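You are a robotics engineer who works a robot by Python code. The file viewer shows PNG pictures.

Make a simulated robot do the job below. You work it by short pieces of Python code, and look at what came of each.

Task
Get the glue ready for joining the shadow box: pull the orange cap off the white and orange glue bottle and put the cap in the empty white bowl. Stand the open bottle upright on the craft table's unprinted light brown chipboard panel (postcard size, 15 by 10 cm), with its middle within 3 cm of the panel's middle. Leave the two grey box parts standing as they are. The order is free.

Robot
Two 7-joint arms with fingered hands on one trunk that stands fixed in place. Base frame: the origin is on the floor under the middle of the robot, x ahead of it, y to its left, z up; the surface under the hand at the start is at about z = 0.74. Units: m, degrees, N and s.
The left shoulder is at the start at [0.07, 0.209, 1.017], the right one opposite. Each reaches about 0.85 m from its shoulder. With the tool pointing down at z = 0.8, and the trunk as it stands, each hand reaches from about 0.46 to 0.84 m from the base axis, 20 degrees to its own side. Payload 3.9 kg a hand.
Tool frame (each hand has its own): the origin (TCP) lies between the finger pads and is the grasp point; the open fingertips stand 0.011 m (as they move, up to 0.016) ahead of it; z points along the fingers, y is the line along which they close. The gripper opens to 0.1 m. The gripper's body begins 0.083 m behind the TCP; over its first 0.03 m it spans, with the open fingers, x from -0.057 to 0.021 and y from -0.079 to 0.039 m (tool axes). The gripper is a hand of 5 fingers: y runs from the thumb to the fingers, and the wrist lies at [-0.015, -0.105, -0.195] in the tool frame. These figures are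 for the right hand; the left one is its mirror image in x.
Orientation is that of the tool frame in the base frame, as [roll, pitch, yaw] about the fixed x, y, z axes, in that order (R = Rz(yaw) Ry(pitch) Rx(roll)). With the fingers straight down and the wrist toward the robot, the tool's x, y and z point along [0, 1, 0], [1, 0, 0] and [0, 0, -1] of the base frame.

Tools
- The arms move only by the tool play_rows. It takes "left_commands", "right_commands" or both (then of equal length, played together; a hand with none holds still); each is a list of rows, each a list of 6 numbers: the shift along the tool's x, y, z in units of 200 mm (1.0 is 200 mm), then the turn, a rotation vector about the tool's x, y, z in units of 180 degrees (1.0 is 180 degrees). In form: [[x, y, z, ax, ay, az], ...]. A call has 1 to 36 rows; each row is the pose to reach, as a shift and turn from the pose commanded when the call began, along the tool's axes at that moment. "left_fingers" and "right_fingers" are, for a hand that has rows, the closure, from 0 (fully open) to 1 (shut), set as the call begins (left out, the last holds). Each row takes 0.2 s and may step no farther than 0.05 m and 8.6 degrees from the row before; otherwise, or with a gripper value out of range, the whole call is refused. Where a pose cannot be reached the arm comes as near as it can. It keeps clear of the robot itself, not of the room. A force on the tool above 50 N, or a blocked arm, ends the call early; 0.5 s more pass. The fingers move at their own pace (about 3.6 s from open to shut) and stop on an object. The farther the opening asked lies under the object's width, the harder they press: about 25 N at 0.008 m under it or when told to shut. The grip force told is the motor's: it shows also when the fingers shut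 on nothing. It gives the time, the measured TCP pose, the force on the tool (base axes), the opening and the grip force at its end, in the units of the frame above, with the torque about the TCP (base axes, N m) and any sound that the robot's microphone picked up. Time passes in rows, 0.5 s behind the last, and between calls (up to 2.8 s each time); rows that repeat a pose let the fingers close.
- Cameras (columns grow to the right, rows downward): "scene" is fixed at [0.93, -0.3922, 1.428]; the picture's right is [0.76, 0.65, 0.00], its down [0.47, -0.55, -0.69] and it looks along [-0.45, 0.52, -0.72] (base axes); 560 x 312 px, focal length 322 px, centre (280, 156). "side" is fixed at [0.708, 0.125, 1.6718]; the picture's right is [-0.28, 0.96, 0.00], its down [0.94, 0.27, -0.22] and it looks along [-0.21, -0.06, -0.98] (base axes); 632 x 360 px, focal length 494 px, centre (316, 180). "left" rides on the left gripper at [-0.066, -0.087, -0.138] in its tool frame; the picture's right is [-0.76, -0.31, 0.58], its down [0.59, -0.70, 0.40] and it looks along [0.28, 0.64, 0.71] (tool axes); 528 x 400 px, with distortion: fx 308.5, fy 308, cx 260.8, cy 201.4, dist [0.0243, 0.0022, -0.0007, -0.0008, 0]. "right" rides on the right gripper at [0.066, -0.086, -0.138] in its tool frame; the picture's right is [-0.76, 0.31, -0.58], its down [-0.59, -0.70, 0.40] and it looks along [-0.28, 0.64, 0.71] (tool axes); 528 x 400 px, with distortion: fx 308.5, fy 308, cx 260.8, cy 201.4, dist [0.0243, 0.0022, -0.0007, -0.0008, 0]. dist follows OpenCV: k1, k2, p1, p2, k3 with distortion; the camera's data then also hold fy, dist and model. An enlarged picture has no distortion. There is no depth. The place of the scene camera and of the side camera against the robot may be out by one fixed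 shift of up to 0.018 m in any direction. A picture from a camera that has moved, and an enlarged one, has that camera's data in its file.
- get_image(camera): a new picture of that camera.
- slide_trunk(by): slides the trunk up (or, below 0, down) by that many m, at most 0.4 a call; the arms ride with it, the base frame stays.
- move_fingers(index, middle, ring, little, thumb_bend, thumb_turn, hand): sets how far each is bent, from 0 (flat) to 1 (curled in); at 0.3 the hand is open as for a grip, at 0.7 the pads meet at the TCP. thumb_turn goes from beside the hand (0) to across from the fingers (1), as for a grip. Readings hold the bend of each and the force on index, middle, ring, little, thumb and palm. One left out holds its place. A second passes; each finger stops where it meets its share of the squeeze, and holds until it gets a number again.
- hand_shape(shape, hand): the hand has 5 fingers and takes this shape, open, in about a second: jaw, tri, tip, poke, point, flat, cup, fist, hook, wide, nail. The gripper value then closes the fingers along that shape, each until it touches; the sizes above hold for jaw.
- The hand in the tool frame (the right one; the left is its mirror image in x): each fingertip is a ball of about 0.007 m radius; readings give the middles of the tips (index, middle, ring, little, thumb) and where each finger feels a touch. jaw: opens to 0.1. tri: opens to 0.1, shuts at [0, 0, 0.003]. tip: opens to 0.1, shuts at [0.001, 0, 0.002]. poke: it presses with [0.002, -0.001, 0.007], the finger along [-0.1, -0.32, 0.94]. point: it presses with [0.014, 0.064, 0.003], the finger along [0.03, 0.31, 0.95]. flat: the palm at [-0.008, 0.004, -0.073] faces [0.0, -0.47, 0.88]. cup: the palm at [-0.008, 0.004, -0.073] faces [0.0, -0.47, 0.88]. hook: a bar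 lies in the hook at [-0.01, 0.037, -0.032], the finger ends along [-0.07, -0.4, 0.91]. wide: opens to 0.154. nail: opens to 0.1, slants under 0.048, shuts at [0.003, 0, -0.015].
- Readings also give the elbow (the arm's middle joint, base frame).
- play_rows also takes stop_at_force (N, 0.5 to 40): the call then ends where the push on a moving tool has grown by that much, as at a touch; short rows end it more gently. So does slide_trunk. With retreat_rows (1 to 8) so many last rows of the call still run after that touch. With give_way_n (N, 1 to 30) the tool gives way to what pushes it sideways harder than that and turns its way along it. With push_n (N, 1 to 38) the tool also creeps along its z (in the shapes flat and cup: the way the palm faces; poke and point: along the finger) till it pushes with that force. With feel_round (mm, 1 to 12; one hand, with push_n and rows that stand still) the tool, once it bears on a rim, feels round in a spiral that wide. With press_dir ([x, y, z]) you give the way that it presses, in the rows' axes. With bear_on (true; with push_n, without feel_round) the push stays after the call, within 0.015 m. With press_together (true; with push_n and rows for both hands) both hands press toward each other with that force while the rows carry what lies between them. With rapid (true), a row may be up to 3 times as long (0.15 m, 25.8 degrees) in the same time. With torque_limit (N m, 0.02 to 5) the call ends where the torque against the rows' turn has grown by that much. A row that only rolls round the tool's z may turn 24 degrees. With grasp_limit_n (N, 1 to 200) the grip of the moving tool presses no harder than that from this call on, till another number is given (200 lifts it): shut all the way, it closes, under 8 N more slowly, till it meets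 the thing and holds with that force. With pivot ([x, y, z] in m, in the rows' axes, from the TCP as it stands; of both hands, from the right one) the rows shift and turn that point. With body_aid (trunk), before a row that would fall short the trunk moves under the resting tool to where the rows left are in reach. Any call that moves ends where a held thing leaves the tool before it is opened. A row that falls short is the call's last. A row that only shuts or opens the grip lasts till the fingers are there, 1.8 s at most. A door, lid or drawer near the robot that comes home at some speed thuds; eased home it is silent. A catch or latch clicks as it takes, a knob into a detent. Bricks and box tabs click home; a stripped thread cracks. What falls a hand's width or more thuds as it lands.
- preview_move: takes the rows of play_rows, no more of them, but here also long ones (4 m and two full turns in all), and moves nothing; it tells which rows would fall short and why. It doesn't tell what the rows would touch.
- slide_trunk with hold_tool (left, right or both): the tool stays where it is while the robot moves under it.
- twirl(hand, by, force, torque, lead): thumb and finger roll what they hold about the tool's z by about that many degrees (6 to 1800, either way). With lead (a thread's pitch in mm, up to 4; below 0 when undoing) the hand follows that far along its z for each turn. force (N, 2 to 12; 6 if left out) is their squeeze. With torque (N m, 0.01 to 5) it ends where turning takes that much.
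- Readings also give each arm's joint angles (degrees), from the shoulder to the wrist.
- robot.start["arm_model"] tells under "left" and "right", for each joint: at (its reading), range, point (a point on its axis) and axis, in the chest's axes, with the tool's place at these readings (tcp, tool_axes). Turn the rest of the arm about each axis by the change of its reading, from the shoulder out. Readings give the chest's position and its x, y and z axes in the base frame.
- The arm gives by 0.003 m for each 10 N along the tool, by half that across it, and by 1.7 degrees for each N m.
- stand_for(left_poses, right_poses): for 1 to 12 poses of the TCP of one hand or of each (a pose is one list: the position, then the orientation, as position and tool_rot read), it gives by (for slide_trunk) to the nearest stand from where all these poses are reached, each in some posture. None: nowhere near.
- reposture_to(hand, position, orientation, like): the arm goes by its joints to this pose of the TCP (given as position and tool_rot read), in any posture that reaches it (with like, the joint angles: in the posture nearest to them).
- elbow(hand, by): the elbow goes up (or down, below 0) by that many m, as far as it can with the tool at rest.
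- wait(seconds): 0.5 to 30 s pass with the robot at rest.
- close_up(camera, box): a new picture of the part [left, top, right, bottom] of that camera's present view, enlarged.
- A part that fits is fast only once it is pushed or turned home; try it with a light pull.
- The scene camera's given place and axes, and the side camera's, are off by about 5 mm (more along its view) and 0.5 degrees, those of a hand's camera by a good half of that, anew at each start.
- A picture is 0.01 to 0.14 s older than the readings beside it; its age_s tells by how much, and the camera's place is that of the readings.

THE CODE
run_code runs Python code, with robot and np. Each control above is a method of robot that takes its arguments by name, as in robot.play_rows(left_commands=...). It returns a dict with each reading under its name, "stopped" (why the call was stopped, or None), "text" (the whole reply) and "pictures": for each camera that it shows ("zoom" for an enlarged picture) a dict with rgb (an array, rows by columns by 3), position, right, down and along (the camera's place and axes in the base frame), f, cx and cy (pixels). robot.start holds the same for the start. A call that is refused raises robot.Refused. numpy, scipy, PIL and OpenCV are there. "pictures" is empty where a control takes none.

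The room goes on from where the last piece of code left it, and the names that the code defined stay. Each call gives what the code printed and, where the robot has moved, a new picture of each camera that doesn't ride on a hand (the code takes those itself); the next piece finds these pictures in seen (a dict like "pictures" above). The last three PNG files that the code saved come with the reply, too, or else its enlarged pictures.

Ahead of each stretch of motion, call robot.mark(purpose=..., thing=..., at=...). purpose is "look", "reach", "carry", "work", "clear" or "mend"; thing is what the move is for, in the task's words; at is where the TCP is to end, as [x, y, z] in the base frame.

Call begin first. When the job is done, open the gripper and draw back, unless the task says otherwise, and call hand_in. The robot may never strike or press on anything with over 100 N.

Request:
begin()

```text
The code runs in /workdir/runs/start0.
time: 0.0
left_position: [0.5046, 0.3233, 1.0307]
left_tool_rot: [-180.0, 0.0, 101.2]
left_wrist_force: [-0.7, -0.5, -0.1]
left_torque: [-0.01, 0.01, 0.0]
left_grip_width: 0.0998
left_finger_force: 0.1
left_shape: jaw
left_bend: [0.3, 0.3, 0.3, 0.3, 0.3, 0.98]
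left_finger forces: [0.0, 0.0, 0.1, 0.0, 0.0, 0.1]
left_fingertips: [[-0.006, 0.0547, 0.0003], [0.0106, 0.0574, 0.004], [0.0287, 0.0585, 0.0002], [0.0424, 0.0541, -0.0214], [-0.0002, -0.0584, 0.0032]]
left_joint angles: [162.8, 72.5, 44.8, 111.3, 61.1, 96.8, -165.4]
left_elbow: [0.123, 0.481, 1.1134]
right_position: [0.5886, -0.1695, 1.0465]
right_tool_rot: [-179.9, -0.1, 101.2]
right_wrist_force: [-0.1, -0.2, -0.2]
right_torque: [-0.02, 0.0, 0.01]
right_grip_width: 0.0999
right_finger_force: 0.1
right_shape: jaw
right_bend: [0.3, 0.3, 0.3, 0.3, 0.3, 0.98]
right_finger forces: [0.0, 0.0, 0.0, 0.1, 0.0, 0.1]
right_fingertips: [[0.0061, 0.0554, -0.0006], [-0.0118, 0.0563, 0.0045], [-0.0276, 0.0569, -0.0006], [-0.0429, 0.0534, -0.0215], [0.0001, -0.0588, 0.0033]]
right_joint angles: [168.6, 7.5, 6.8, 93.0, 6.8, -46.1, 6.2]
right_elbow: [0.1565, -0.2402, 1.2914]
trunk travel left (down, up): [-0.658, 0.182]
chest position: [-0.0009, -0.0001, 1.0162]
chest axes: [[1.0, 0.0, 0.0], [0.0, 1.0, 0.0], [0.0, 0.0, 1.0]]
at 0 s; pictures: scene, side
```

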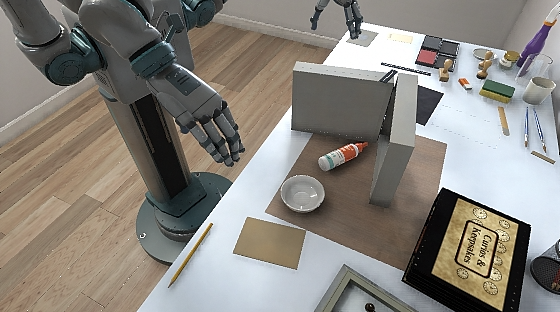

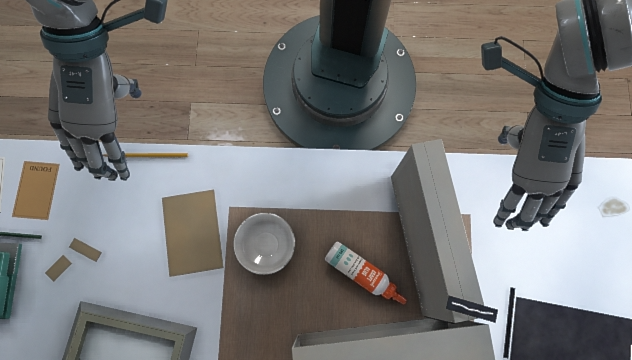

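```python
print(robot.start.keys())
for k,v in robot.start['pictures'].items():
    print(k,{a:b for a,b in v.items() if a!='rgb'})
print(robot.start['arm_model'])
r=robot.close_up(camera='side',box=[300,210,440,330])
r2=robot.close_up(camera='scene',box=[270,110,410,230])
r3=robot.close_up(camera='side',box=[140,120,520,360])
print(r['text'])
print({a:b for a,b in r['pictures']['zoom'].items() if a!='rgb'}, r['pictures']['zoom']['rgb'].shape)
```

```text
dict_keys(['stopped', 'text', 'time', 'left_position', 'left_tool_rot', 'left_wrist_force', 'left_torque', 'left_grip_width', 'left_finger_force', 'left_shape', 'left_bend', 'left_finger forces', 'left_fingertips', 'left_joint angles', 'left_elbow', 'right_position', 'right_tool_rot', 'right_wrist_force', 'right_torque', 'right_grip_width', 'right_finger_force', 'right_shape', 'right_bend', 'right_finger forces', 'right_fingertips', 'right_joint angles', 'right_elbow', 'trunk travel left (down, up)', 'chest position', 'chest axes', 'pictures', 'arm_model'])
scene {'position': array([ 0.93  , -0.3922,  1.428 ]), 'right': array([0.757 , 0.6534, 0.    ]), 'down': array([ 0.4736, -0.5486, -0.689 ]), 'along': array([-0.4502,  0.5216, -0.7247]), 'f': 322.2, 'cx': 280.0, 'cy': 156.0, 'age_s': 0.083}
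right {'position': array([ 0.4901, -0.1202,  1.1843]), 'right': array([ 0.4483, -0.6829,  0.5767]), 'down': array([-0.5754, -0.7142, -0.3985]), 'along': array([ 0.6841, -0.1532, -0.7132]), 'f': 308.5, 'cx': 260.8, 'cy': 201.4, 'fy': 308.0, 'dist': array([ 0.0243,  0.0022, -0.0007, -0.0008,  0.    ]), 'model': 'radial', 'age_s': 0.054}
left {'position': array([0.4321, 0.2416, 1.1689]), 'right': array([-0.1543, -0.8023, -0.5766]), 'down': array([-0.8031,  0.4418, -0.3999]), 'along': array([ 0.5756,  0.4013, -0.7125]), 'f': 308.5, 'cx': 260.8, 'cy': 201.4, 'fy': 308.0, 'dist': array([ 0.0243,  0.0022, -0.0007, -0.0008,  0.    ]), 'model': 'radial', 'age_s': 0.029}
side {'position': array([0.708 , 0.125 , 1.6718]), 'right': array([-0.2802,  0.9599,  0.    ]), 'down': array([ 0.937 ,  0.2735, -0.2172]), 'along': array([-0.2085, -0.0609, -0.9761]), 'f': 494.5, 'cx': 316.0, 'cy': 180.0, 'age_s': 0.098}
{'left': {'at': [162.77, 72.48, 44.83, 111.29, 61.07, 96.77, -165.37], 'range': [[-66.0, 170.0], [-23.0, 147.0], [-147.0, 147.0], [2.0, 144.0], [-164.0, 164.0], [-164.0, 164.0], [-172.0, 172.0]], 'point': [[0.07, 0.1395, 0.0], [0.07, 0.2087, 0.0], [0.0777, 0.2912, 0.0249], [0.1217, 0.4772, 0.0957], [0.2182, 0.4426, 0.1404], [0.3978, 0.318, 0.2087], [0.4303, 0.3244, 0.1648]], 'axis': [[0.0, -1.0, 0.0], [-0.9551, 0.0, 0.2962], [-0.0892, -0.9536, -0.2876], [0.4731, 0.2135, -0.8547], [-0.7843, 0.5441, -0.2982], [-0.2863, 0.7976, 0.5309], [-0.5907, -0.1164, 0.7985]], 'slides': [False, False, False, False, False, False, False], 'tcp': [0.504, 0.3236, 0.0138], 'tool_axes': [[-0.1936, 0.9811, -0.0002], [0.9811, 0.1936, 0.0003], [0.0003, -0.0001, -1.0]]}, 'right': {'at': [168.56, 7.46, 6.84, 93.03, 6.75, -46.12, 6.19], 'range': [[-66.0, 170.0], [-23.0, 147.0], [-147.0, 147.0], [2.0, 144.0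], [-164.0, 164.0], [-164.0, 164.0], [-172.0, 172.0]], 'point': [[0.07, -0.1395, 0.0], [0.07, -0.2087, 0.0], [0.087, -0.22, 0.084], [0.1556, -0.2427, 0.2746], [0.267, -0.2329, 0.278], [0.4879, -0.2043, 0.2247], [0.5204, -0.1979, 0.1808]], 'axis': [[0.0, -1.0, 0.0], [0.9801, 0.0, -0.1984], [0.1967, -0.1299, 0.9718], [-0.0912, 0.9845, 0.15], [0.9645, 0.1248, -0.2329], [0.5356, -0.7716, -0.3433], [0.5904, 0.1169, -0.7986]], 'slides': [False, False, False, False, False, False, False], 'tcp': [0.5882, -0.1691, 0.0297], 'tool_axes': [[-0.1942, 0.981, 0.0001], [0.981, 0.1942, 0.0], [0.0, 0.0001, -1.0]]}}
3.00 times; it has an f, cx and cy of its own
{'position': array([0.708 , 0.125 , 1.6718]), 'right': array([-0.2802,  0.9599,  0.    ]), 'down': array([ 0.937 ,  0.2735, -0.2172]), 'along': array([-0.2085, -0.0609, -0.9761]), 'f': 1483.6, 'cx': 154.0, 'cy': -90.0, 'age_s': 0.098} (360, 632, 3)
at 0 s; pictures: 002_zoom.png, 003_zoom.png, 004_zoom.png
```

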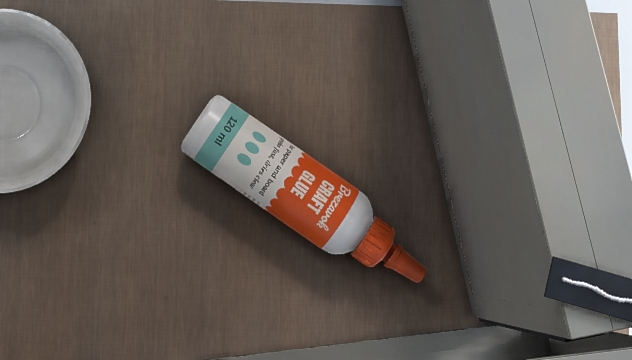

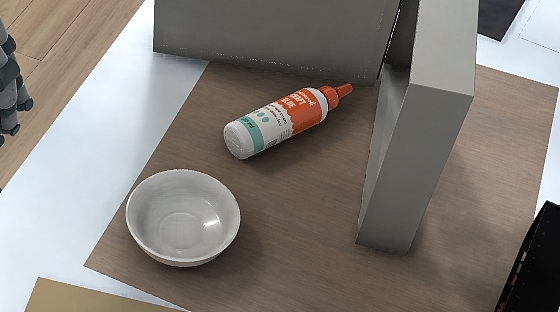

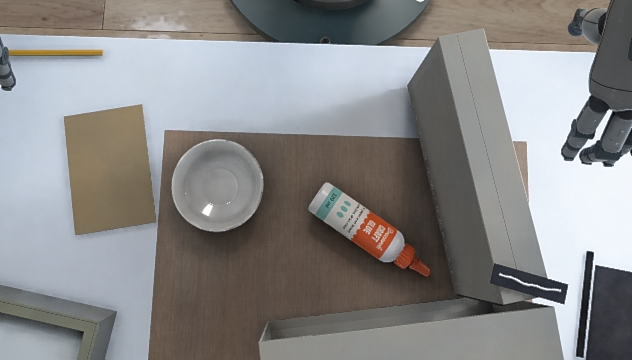

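```python
from PIL import Image
import cv2
P={}
P['side_b']=robot.close_up(camera='side',box=[315,240,420,310])['pictures']['zoom']
P['scene_b']=robot.close_up(camera='scene',box=[300,130,393,182])['pictures']['zoom']
P['side']=robot.get_image(camera='side')['pictures']['side']
P['scene']=robot.get_image(camera='scene')['pictures']['scene']
P['L0']=robot.get_image(camera='left')['pictures']['left']
P['R0']=robot.get_image(camera='right')['pictures']['right']
def save(p,name,s=1):
    im=Image.fromarray(p['rgb'] if isinstance(p,dict) else p)
    if s!=1: im=im.resize((int(im.width*s),int(im.height*s)),Image.LANCZOS)
    im.save(name)
save(P['side_b'],'a.png',2);save(P['scene_b'],'b.png',2)
save(np.hstack([P['L0']['rgb'],P['R0']['rgb']]),'c.png',1.5)
for k in ['side_b','scene_b']: print({a:b for a,b in P[k].items() if a!='rgb'})
```

```text
{'position': array([0.708 , 0.125 , 1.6718]), 'right': array([-0.2802,  0.9599,  0.    ]), 'down': array([ 0.937 ,  0.2735, -0.2172]), 'along': array([-0.2085, -0.0609, -0.9761]), 'f': 2543.4, 'cx': 51.1, 'cy': -308.6, 'age_s': 0.098}
{'position': array([ 0.93  , -0.3922,  1.428 ]), 'right': array([0.757 , 0.6534, 0.    ]), 'down': array([ 0.4736, -0.5486, -0.689 ]), 'along': array([-0.4502,  0.5216, -0.7247]), 'f': 1932.9, 'cx': -119.0, 'cy': 156.0, 'age_s': 0.083}
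at 0 s; pictures: a.png, b.png, c.png
```

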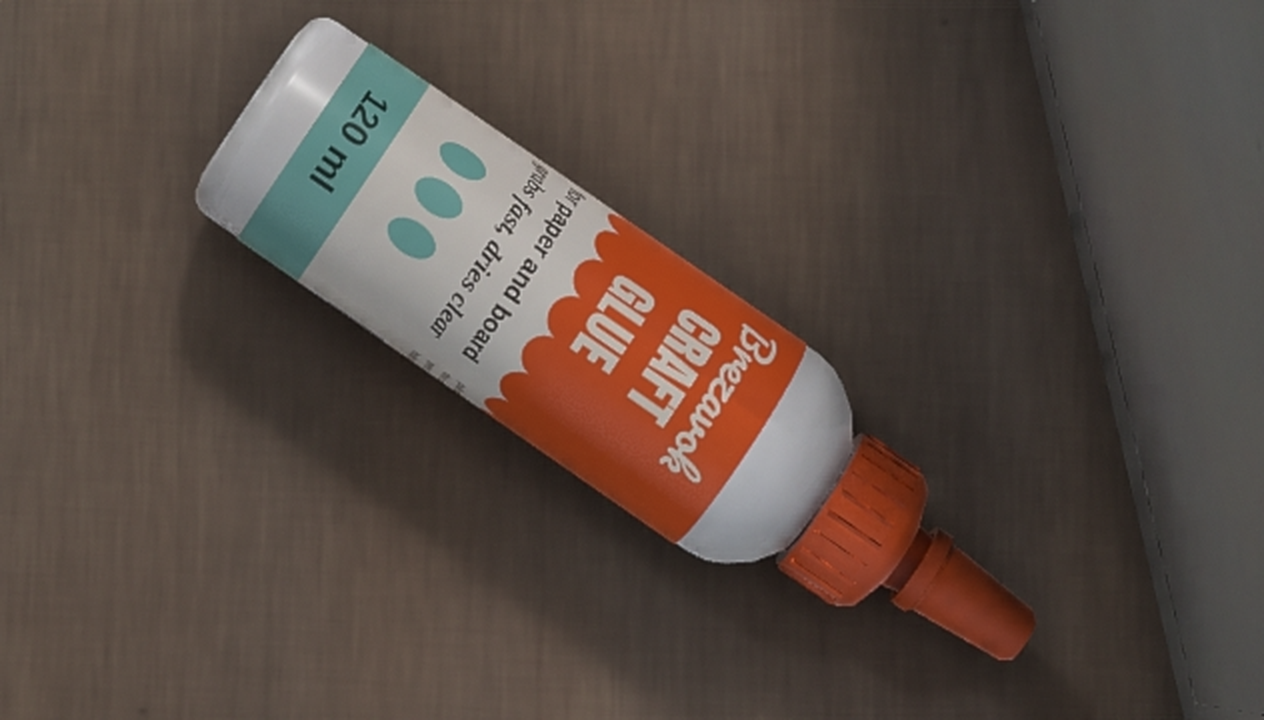

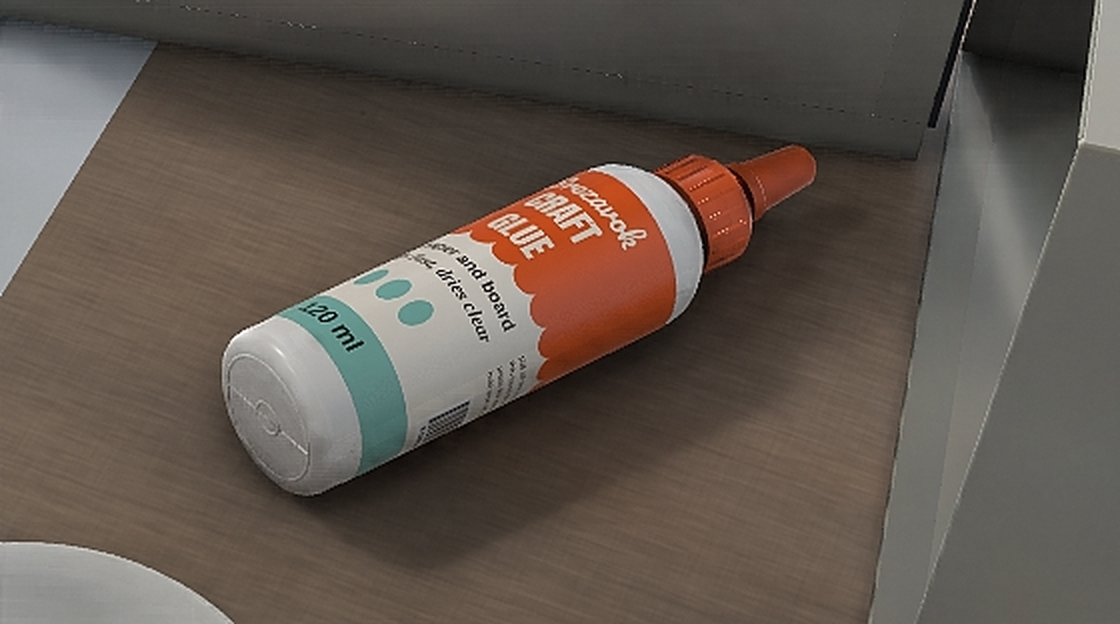

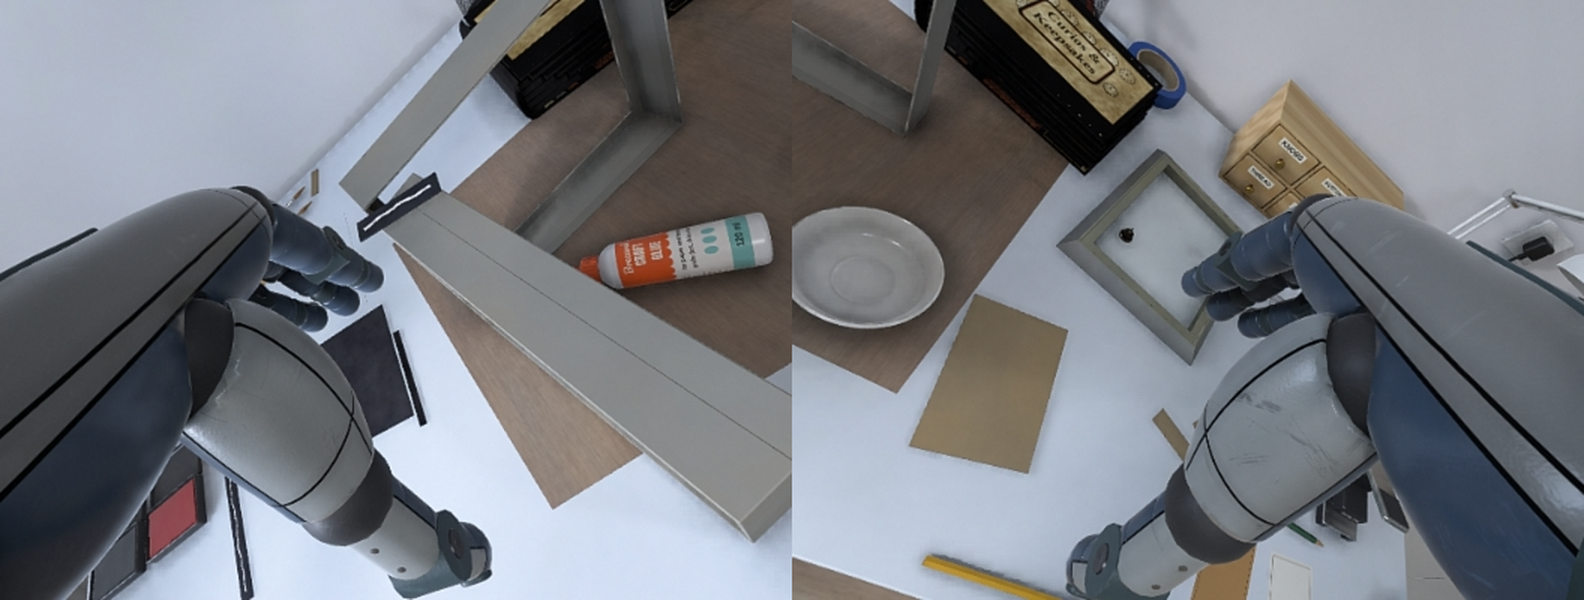

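```python
P['R_p']=robot.close_up(camera='right',box=[0,120,264,320])['pictures']['zoom']
P['side_p']=robot.close_up(camera='side',box=[130,180,320,288])['pictures']['zoom']
P['scene_p']=robot.close_up(camera='scene',box=[190,165,385,275])['pictures']['zoom']
save(P['R_p'],'a.png',2);save(P['side_p'],'b.png',2);save(P['scene_p'],'c.png',2)
for k in ['R_p','side_p','scene_p']: print({a:b for a,b in P[k].items() if a!='rgb'})
```

```text
{'position': array([ 0.4901, -0.1202,  1.1843]), 'right': array([ 0.4483, -0.6829,  0.5767]), 'down': array([-0.5754, -0.7142, -0.3985]), 'along': array([ 0.6841, -0.1532, -0.7132]), 'f': 616.3, 'cx': 516.2, 'cy': 162.4, 'age_s': 0.054}
{'position': array([0.708 , 0.125 , 1.6718]), 'right': array([-0.2802,  0.9599,  0.    ]), 'down': array([ 0.937 ,  0.2735, -0.2172]), 'along': array([-0.2085, -0.0609, -0.9761]), 'f': 1645.0, 'cx': 618.7, 'cy': 0.4, 'age_s': 0.098}
{'position': array([ 0.93  , -0.3922,  1.428 ]), 'right': array([0.757 , 0.6534, 0.    ]), 'down': array([ 0.4736, -0.5486, -0.689 ]), 'along': array([-0.4502,  0.5216, -0.7247]), 'f': 913.7, 'cx': 258.7, 'cy': -25.5, 'age_s': 0.083}
at 0 s; pictures: a.png, b.png, c.png
```

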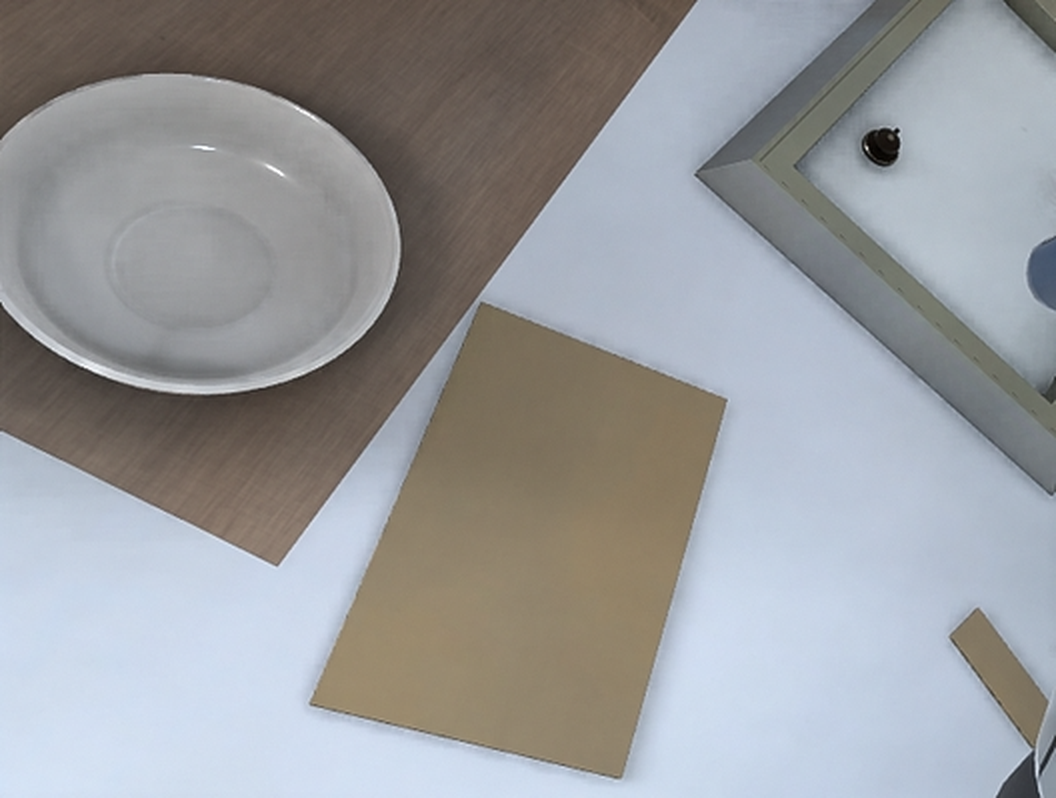

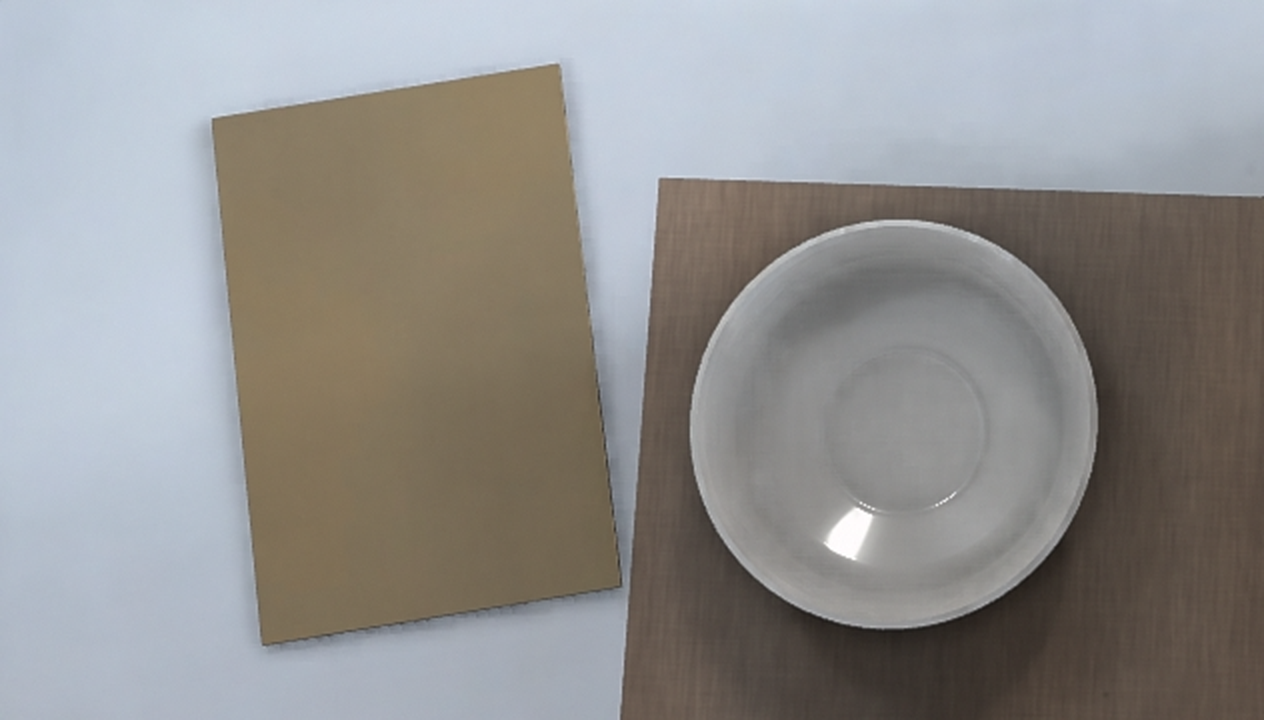

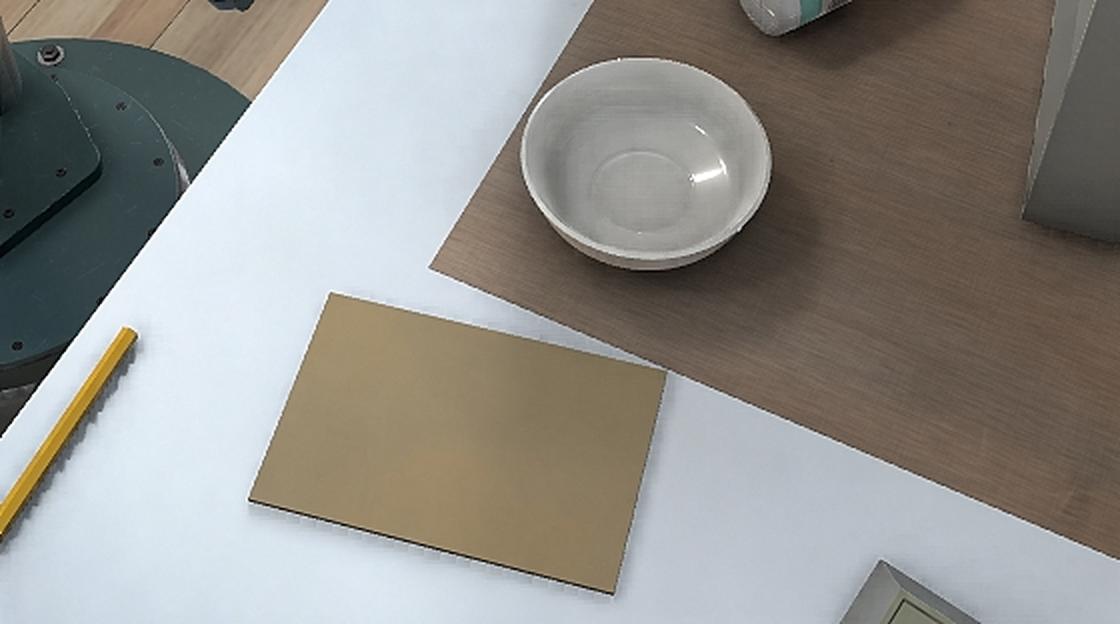

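```python
P['L_b']=robot.close_up(camera='left',box=[200,0,528,380])['pictures']['zoom']
P['side_w']=robot.close_up(camera='side',box=[260,130,560,360])['pictures']['zoom']
P['scene_w']=robot.close_up(camera='scene',box=[250,50,460,220])['pictures']['zoom']
save(P['L_b'],'a.png',2);save(P['side_w'],'b.png',2);save(P['scene_w'],'c.png',2)
for k in ['L_b','side_w','scene_w']: print({a:b for a,b in P[k].items() if a!='rgb'})
```

```text
{'position': array([0.4321, 0.2416, 1.1689]), 'right': array([-0.1543, -0.8023, -0.5766]), 'down': array([-0.8031,  0.4418, -0.3999]), 'along': array([ 0.5756,  0.4013, -0.7125]), 'f': 327.1, 'cx': 247.6, 'cy': 211.0, 'age_s': 0.029}
{'position': array([0.708 , 0.125 , 1.6718]), 'right': array([-0.2802,  0.9599,  0.    ]), 'down': array([ 0.937 ,  0.2735, -0.2172]), 'along': array([-0.2085, -0.0609, -0.9761]), 'f': 774.1, 'cx': 168.9, 'cy': 78.3, 'age_s': 0.098}
{'position': array([ 0.93  , -0.3922,  1.428 ]), 'right': array([0.757 , 0.6534, 0.    ]), 'down': array([ 0.4736, -0.5486, -0.689 ]), 'along': array([-0.4502,  0.5216, -0.7247]), 'f': 591.2, 'cx': 142.4, 'cy': 194.5, 'age_s': 0.083}
at 0 s; pictures: a.png, b.png, c.png
```

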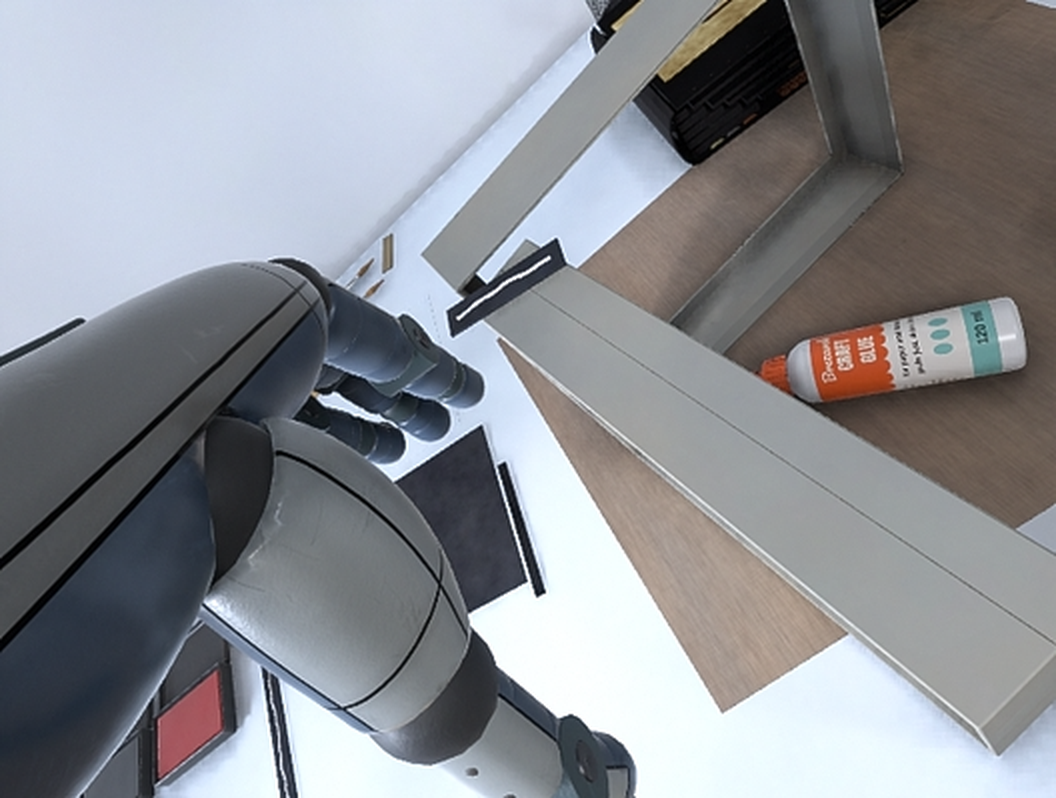

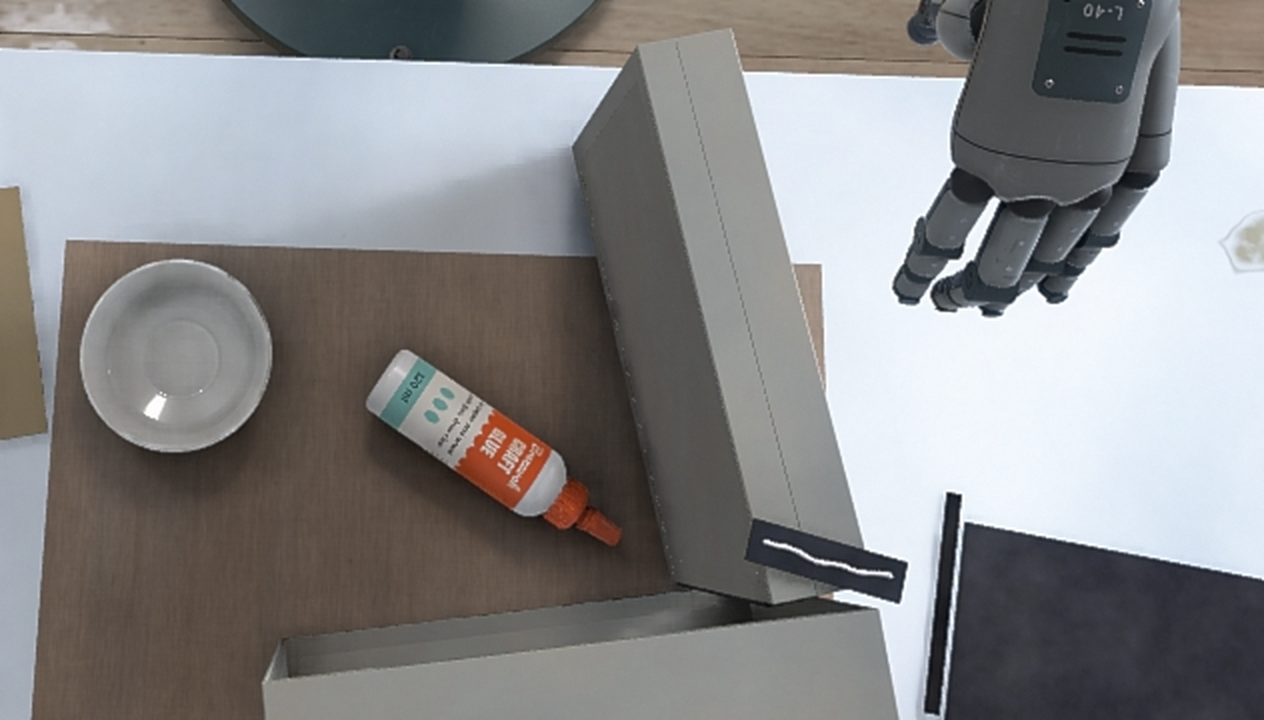

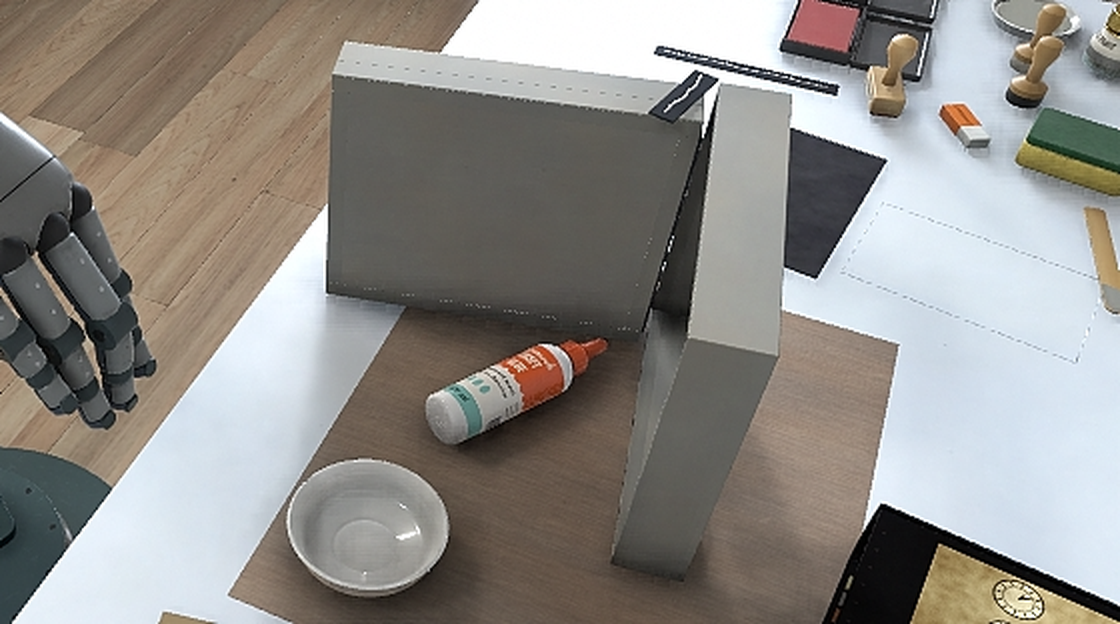

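```python
from scipy.spatial.transform import Rotation as Rot
from scipy.optimize import least_squares
np.set_printoptions(precision=4,suppress=True,linewidth=160)
def ray(p,u,v):
    d=p['right']*(u-p['cx'])/p['f']+p['down']*(v-p['cy'])/p['f']+p['along']
    return np.array(p['position']),d/np.linalg.norm(d)
def onz(p,u,v,z):
    o,d=ray(p,u,v); return o+d*(z-o[2])/d[2]
def tri(obs):
    A=np.zeros((3,3));b=np.zeros(3)
    rs=[ray(*o) for o in obs]
    for o,d in rs:
        M=np.eye(3)-np.outer(d,d);A+=M;b+=M@o
    x=np.linalg.solve(A,b)
    return x,[round(float(np.linalg.norm(np.cross(x-o,d))),4) for o,d in rs]
obs={
'pan_nl':[('R_p',311,704),('side_p',559,64),('scene_p',331,292)],
'pan_nr':[('R_p',622,777),('side_p',212,119),('scene_p',248,498)],
'pan_fr':[('R_p',727,399),('side_p',262,644),('scene_p',614,592)],
'pan_fl':[('R_p',481,302),('side_p',620,586),('scene_p',666,371)],
'mat_nr':[('R_p',278,567),('side_p',659,178),('scene_p',429,267)],
'mat_nl':[('L_b',723,713),('side_w',822,265)],
'mat_fl':[('scene_w',898,345)],
'A_top_near_in':[('side_w',638,46),('scene_w',333,74)],
'A_top_near_out':[('side_w',732,29),('scene_w',344,42),('L_b',982,728)],
'A_bot_near_in':[('side_w',573,149),('scene_w',327,293)],
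'A_bot_far_in':[('side_w',675,582),('scene_w',641,339)],
'B_bot_r_in':[('side_w',282,639),('scene_w',612,563),('L_b',902,172)],
'B_top_r_in':[('side_w',263,683),('scene_w',688,338)],
'B_top_l_in':[('side_w',878,609),('scene_w',720,85),('L_b',459,290)],
'strip1':[('side_w',754,518),('scene_w',649,113),('L_b',567,262)],
'strip2':[('side_w',744,558),('scene_w',674,123),('L_b',556,238)],
'strip3':[('side_w',908,562),('scene_w',694,70),('L_b',452,337)],
'strip4':[('side_w',900,603),('scene_w',718,79),('L_b',447,310)],
'captip':[('side_b',1023,639),('scene_b',806,163)],
'base':[('side_b',252,102),('scene_b',266,416)],
'dot_mid':[('side_b',438,197),('scene_b',392,290),('L_b',940,335)],
'dot_r':[('side_b',411,238),('scene_b',416,312),('L_b',937,322)],
'bowl_c':[('R_p',191,265),('side_p',905,431),('scene_p',644,191)],
}
for k,o in obs.items():
    oo=[(P[c],u/2,v/2) for c,u,v in o]
    if len(o)>1: print(k,*tri(oo))
    if k.startswith('pan') or k.startswith('mat'): print('    ',[onz(*x,0.742) for x in oo])
cams=['side','scene','L','R']
def camof(k): return k.split('_')[0] if '_' in k else k.rstrip('0123456789')
def corr(p,c,x):
    i=cams.index(c); dp=x[6*i:6*i+3].copy(); dr=Rot.from_rotvec(x[6*i+3:6*i+6])
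    if i<2: dp=dp+x[24:27]
    q=dict(p); q['position']=p['position']+dp
    for a in ['right','down','along']: q[a]=dr.apply(p[a])
    return q
def proj(p,X):
    d=np.asarray(X)-p['position']; z=d@p['along']
    return np.stack([p['cx']+p['f']*(d@p['right'])/z,p['cy']+p['f']*(d@p['down'])/z],-1)
names=[k for k in obs if len(obs[k])>1]
X0=np.array([tri([(P[c],u/2,v/2) for c,u,v in obs[k]])[0] for k in names])
def res(x):
    X=dict(zip(names,x[28:].reshape(-1,3)));r=[]
    for k in names:
        for c,u,v in obs[k]:
            s=0.7 if k not in('captip','base','bowl_c') else 3
            r+=list((proj(corr(P[c],camof(c),x),X[k])-[u/2,v/2])/s)
    for i in range(4):
        r+=list(x[6*i:6*i+3]/(0.005 if i<2 else 0.002))+list(x[6*i+3:6*i+6]/np.radians(0.4 if i<2 else 0.25))
    r+=list(x[24:27]/0.01)
    zt=x[27]
    for k in ['mat_nr','mat_nl','A_bot_near_in','B_bot_r_in']: r.append((X[k][2]-zt)/0.001)
    pn=['pan_nl','pan_nr','pan_fr','pan_fl']
    for k in pn: r.append((X[k][2]-zt-0.002)/0.001)
    for i,L in enumerate([.1,.15,.1,.15]): r.append((np.linalg.norm(X[pn[i]]-X[pn[(i+1)%4]])-L)/0.002)
    r.append((zt-0.74)/0.004)
    return np.array(r)
s=least_squares(res,np.r_[np.zeros(27),0.74,X0.ravel()])
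xc=s.x; print(s.cost, xc[:24].reshape(4,6),xc[24:28])
X=dict(zip(names,xc[28:].reshape(-1,3)))
for k in X: print(k,X[k])
```

```text
pan_nl [ 0.5818 -0.1121  0.7494] [0.0021, 0.0019, 0.0005]
     [array([ 0.5823, -0.1101,  0.742 ]), array([ 0.5821, -0.1155,  0.742 ]), array([ 0.5778, -0.1095,  0.742 ])]
pan_nr [ 0.6248 -0.2013  0.7487] [0.0032, 0.0025, 0.0012]
     [array([ 0.6263, -0.1992,  0.742 ]), array([ 0.6253, -0.206 ,  0.742 ]), array([ 0.6211, -0.2004,  0.742 ])]
pan_fr [ 0.7589 -0.1367  0.7479] [0.0035, 0.0034, 0.0002]
     [array([ 0.7607, -0.1338,  0.742 ]), array([ 0.7607, -0.1416,  0.742 ]), array([ 0.7573, -0.1346,  0.742 ])]
pan_fl [ 0.7156 -0.0477  0.7485] [0.003, 0.0032, 0.0003]
     [array([ 0.7169, -0.0442,  0.742 ]), array([ 0.7178, -0.0513,  0.742 ]), array([ 0.7132, -0.0444,  0.742 ])]
mat_nr [ 0.6047 -0.0744  0.748 ] [0.0022, 0.0022, 0.0003]
     [array([ 0.6047, -0.0721,  0.742 ]), array([ 0.6056, -0.0773,  0.742 ]), array([ 0.6015, -0.0718,  0.742 ])]
mat_nl [0.4947 0.3635 0.754 ] [0.0008, 0.0008]
     [array([0.4965, 0.3662, 0.742 ]), array([0.4918, 0.3674, 0.742 ])]
     [array([0.8562, 0.4722, 0.742 ])]
A_top_near_in [0.4643 0.2023 0.9649] [0.0011, 0.0011]
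A_top_near_out [0.4439 0.2427 0.9653] [0.0013, 0.0026, 0.0014]
A_bot_near_in [0.4657 0.2031 0.7532] [0.0015, 0.0015]
A_bot_far_in [0.6971 0.3218 0.7584] [0.0003, 0.0003]
B_bot_r_in [0.7904 0.118  0.7501] [0.002, 0.0008, 0.0022]
B_top_r_in [0.7902 0.1152 0.9691] [0.0006, 0.0006]
B_top_l_in [0.6848 0.3637 0.9679] [0.0015, 0.0017, 0.0024]
strip1 [0.6619 0.3046 0.9645] [0.0013, 0.0015, 0.0017]
strip2 [0.6804 0.3053 0.9643] [0.0012, 0.0014, 0.0012]
strip3 [0.6607 0.3736 0.9653] [0.002, 0.0021, 0.0022]
strip4 [0.6792 0.3736 0.9658] [0.0016, 0.0017, 0.002]
captip [0.6831 0.2821 0.7737] [0.0006, 0.0006]
base [0.632  0.1301 0.7727] [0.0008, 0.0008]
dot_mid [0.6398 0.1667 0.7901] [0.0017, 0.0015, 0.0018]
dot_r [0.6479 0.1641 0.7903] [0.0017, 0.0013, 0.0018]
bowl_c [0.6532 0.0156 0.754 ] [0.003, 0.0031, 0.0004]
11.89792376688979 [[ 0.0002 -0.0012 -0.      0.0025  0.0016  0.0046]
 [ 0.0004  0.0014 -0.0011 -0.0027 -0.0017  0.0012]
 [-0.0019  0.0014  0.0001 -0.0024  0.0038 -0.0004]
 [ 0.0018 -0.0014 -0.0002 -0.0028 -0.0028 -0.005 ]] [ 0.0026  0.0006 -0.0046  0.7412]
pan_nl [ 0.5853 -0.113   0.7427]
pan_nr [ 0.6286 -0.2025  0.7429]
pan_fr [ 0.763  -0.1377  0.7433]
pan_fl [ 0.7198 -0.0483  0.7431]
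mat_nr [ 0.6083 -0.0751  0.7412]
mat_nl [0.4929 0.367  0.7413]
A_top_near_in [0.465  0.2035 0.9558]
A_top_near_out [0.4431 0.2443 0.955 ]
A_bot_near_in [0.4658 0.2051 0.7414]
A_bot_far_in [0.6981 0.3254 0.7465]
B_bot_r_in [0.7928 0.1182 0.7417]
B_top_r_in [0.7927 0.1169 0.9607]
B_top_l_in [0.6867 0.3662 0.9608]
strip1 [0.6639 0.3063 0.9574]
strip2 [0.6823 0.3068 0.9575]
strip3 [0.6626 0.3764 0.9576]
strip4 [0.6811 0.3762 0.9585]
captip [0.6843 0.2852 0.7622]
base [0.6336 0.1318 0.7624]
dot_mid [0.6416 0.1669 0.7817]
dot_r [0.6497 0.1643 0.7821]
bowl_c [0.6569 0.0153 0.748 ]
at 0 s; pictures: none, as the robot has not moved
```

```python
P['side_lh']=robot.close_up(camera='side',box=[440,0,632,240])['pictures']['zoom']
P['side_rh']=robot.close_up(camera='side',box=[0,0,200,190])['pictures']['zoom']
P['scene_rh']=robot.close_up(camera='scene',box=[70,0,280,175])['pictures']['zoom']
save(P['side_lh'],'a.png',2);save(P['side_rh'],'b.png',2);save(P['scene_rh'],'c.png',2)
def C(k): return corr(P[k],camof(k),xc)
b0=X['base'].copy();b1=X['captip'].copy();ax=(b1-b0)/np.linalg.norm(b1-b0);lat=np.array([ax[1],-ax[0],0])
for n,(u,v) in dict(base=(252,102),l1=(369,43),r1=(240,236),l2=(806,347),r2=(677,543),c1=(862,434),c2=(778,562),c3=(925,478),c4=(843,606),lip1=(940,530),lip2=(892,602),k1=(952,543),k2=(908,608),t1=(1035,615),t2=(1005,660),tip=(1025,641)).items():
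    q=onz(C('side_b'),u/2,v/2,0.762);print(n,q,round((q-b0)@ax,4),round((q-b0)@lat,4))
for n,(u,v) in dict(e1=(0,139),e2=(260,147),e3=(630,158),pen1=(188,155),pen2=(126,155),fr1=(81,301),fr2=(197,327),s1=(85,250),s2=(58,268),card=(37,190)).items():
    print(n,onz(C('side'),u,v,0.742))
```

```text
base [0.6335 0.1317 0.762 ] -0.0001 -0.0
l1 [0.6176 0.1487 0.762 ] 0.0111 -0.0204
r1 [0.6566 0.1362 0.762 ] 0.0114 0.0205
l2 [0.6468 0.2365 0.762 ] 0.1036 -0.0203
r2 [0.6855 0.2236 0.762 ] 0.1035 0.0205
c1 [0.6585 0.2497 0.762 ] 0.1198 -0.0134
c2 [0.6837 0.2412 0.762 ] 0.1197 0.0132
c3 [0.6626 0.2621 0.762 ] 0.1329 -0.0133
c4 [0.6876 0.2539 0.762 ] 0.133 0.013
lip1 [0.6704 0.2668 0.762 ] 0.1398 -0.0074
lip2 [0.6846 0.2619 0.762 ] 0.1396 0.0076
k1 [0.672  0.2694 0.762 ] 0.1427 -0.0067
k2 [0.6848 0.2648 0.762 ] 0.1424 0.0069
t1 [0.6796 0.2862 0.762 ] 0.1611 -0.0047
t2 [0.6884 0.2831 0.762 ] 0.1609 0.0046
tip [0.6844 0.2856 0.762 ] 0.162 -0.0
e1 [ 0.6091 -0.5457  0.742 ]
e2 [ 0.4799 -0.0551  0.742 ]
e3 [0.2963 0.6394 0.742 ]
pen1 [ 0.5351 -0.1838  0.742 ]
pen2 [ 0.5693 -0.2988  0.742 ]
fr1 [ 0.8493 -0.2768  0.742 ]
fr2 [ 0.8323 -0.0599  0.742 ]
s1 [ 0.7618 -0.305   0.742 ]
s2 [ 0.8065 -0.34    0.742 ]
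card [ 0.6822 -0.4359  0.742 ]
at 0 s; pictures: a.png, b.png, c.png
```

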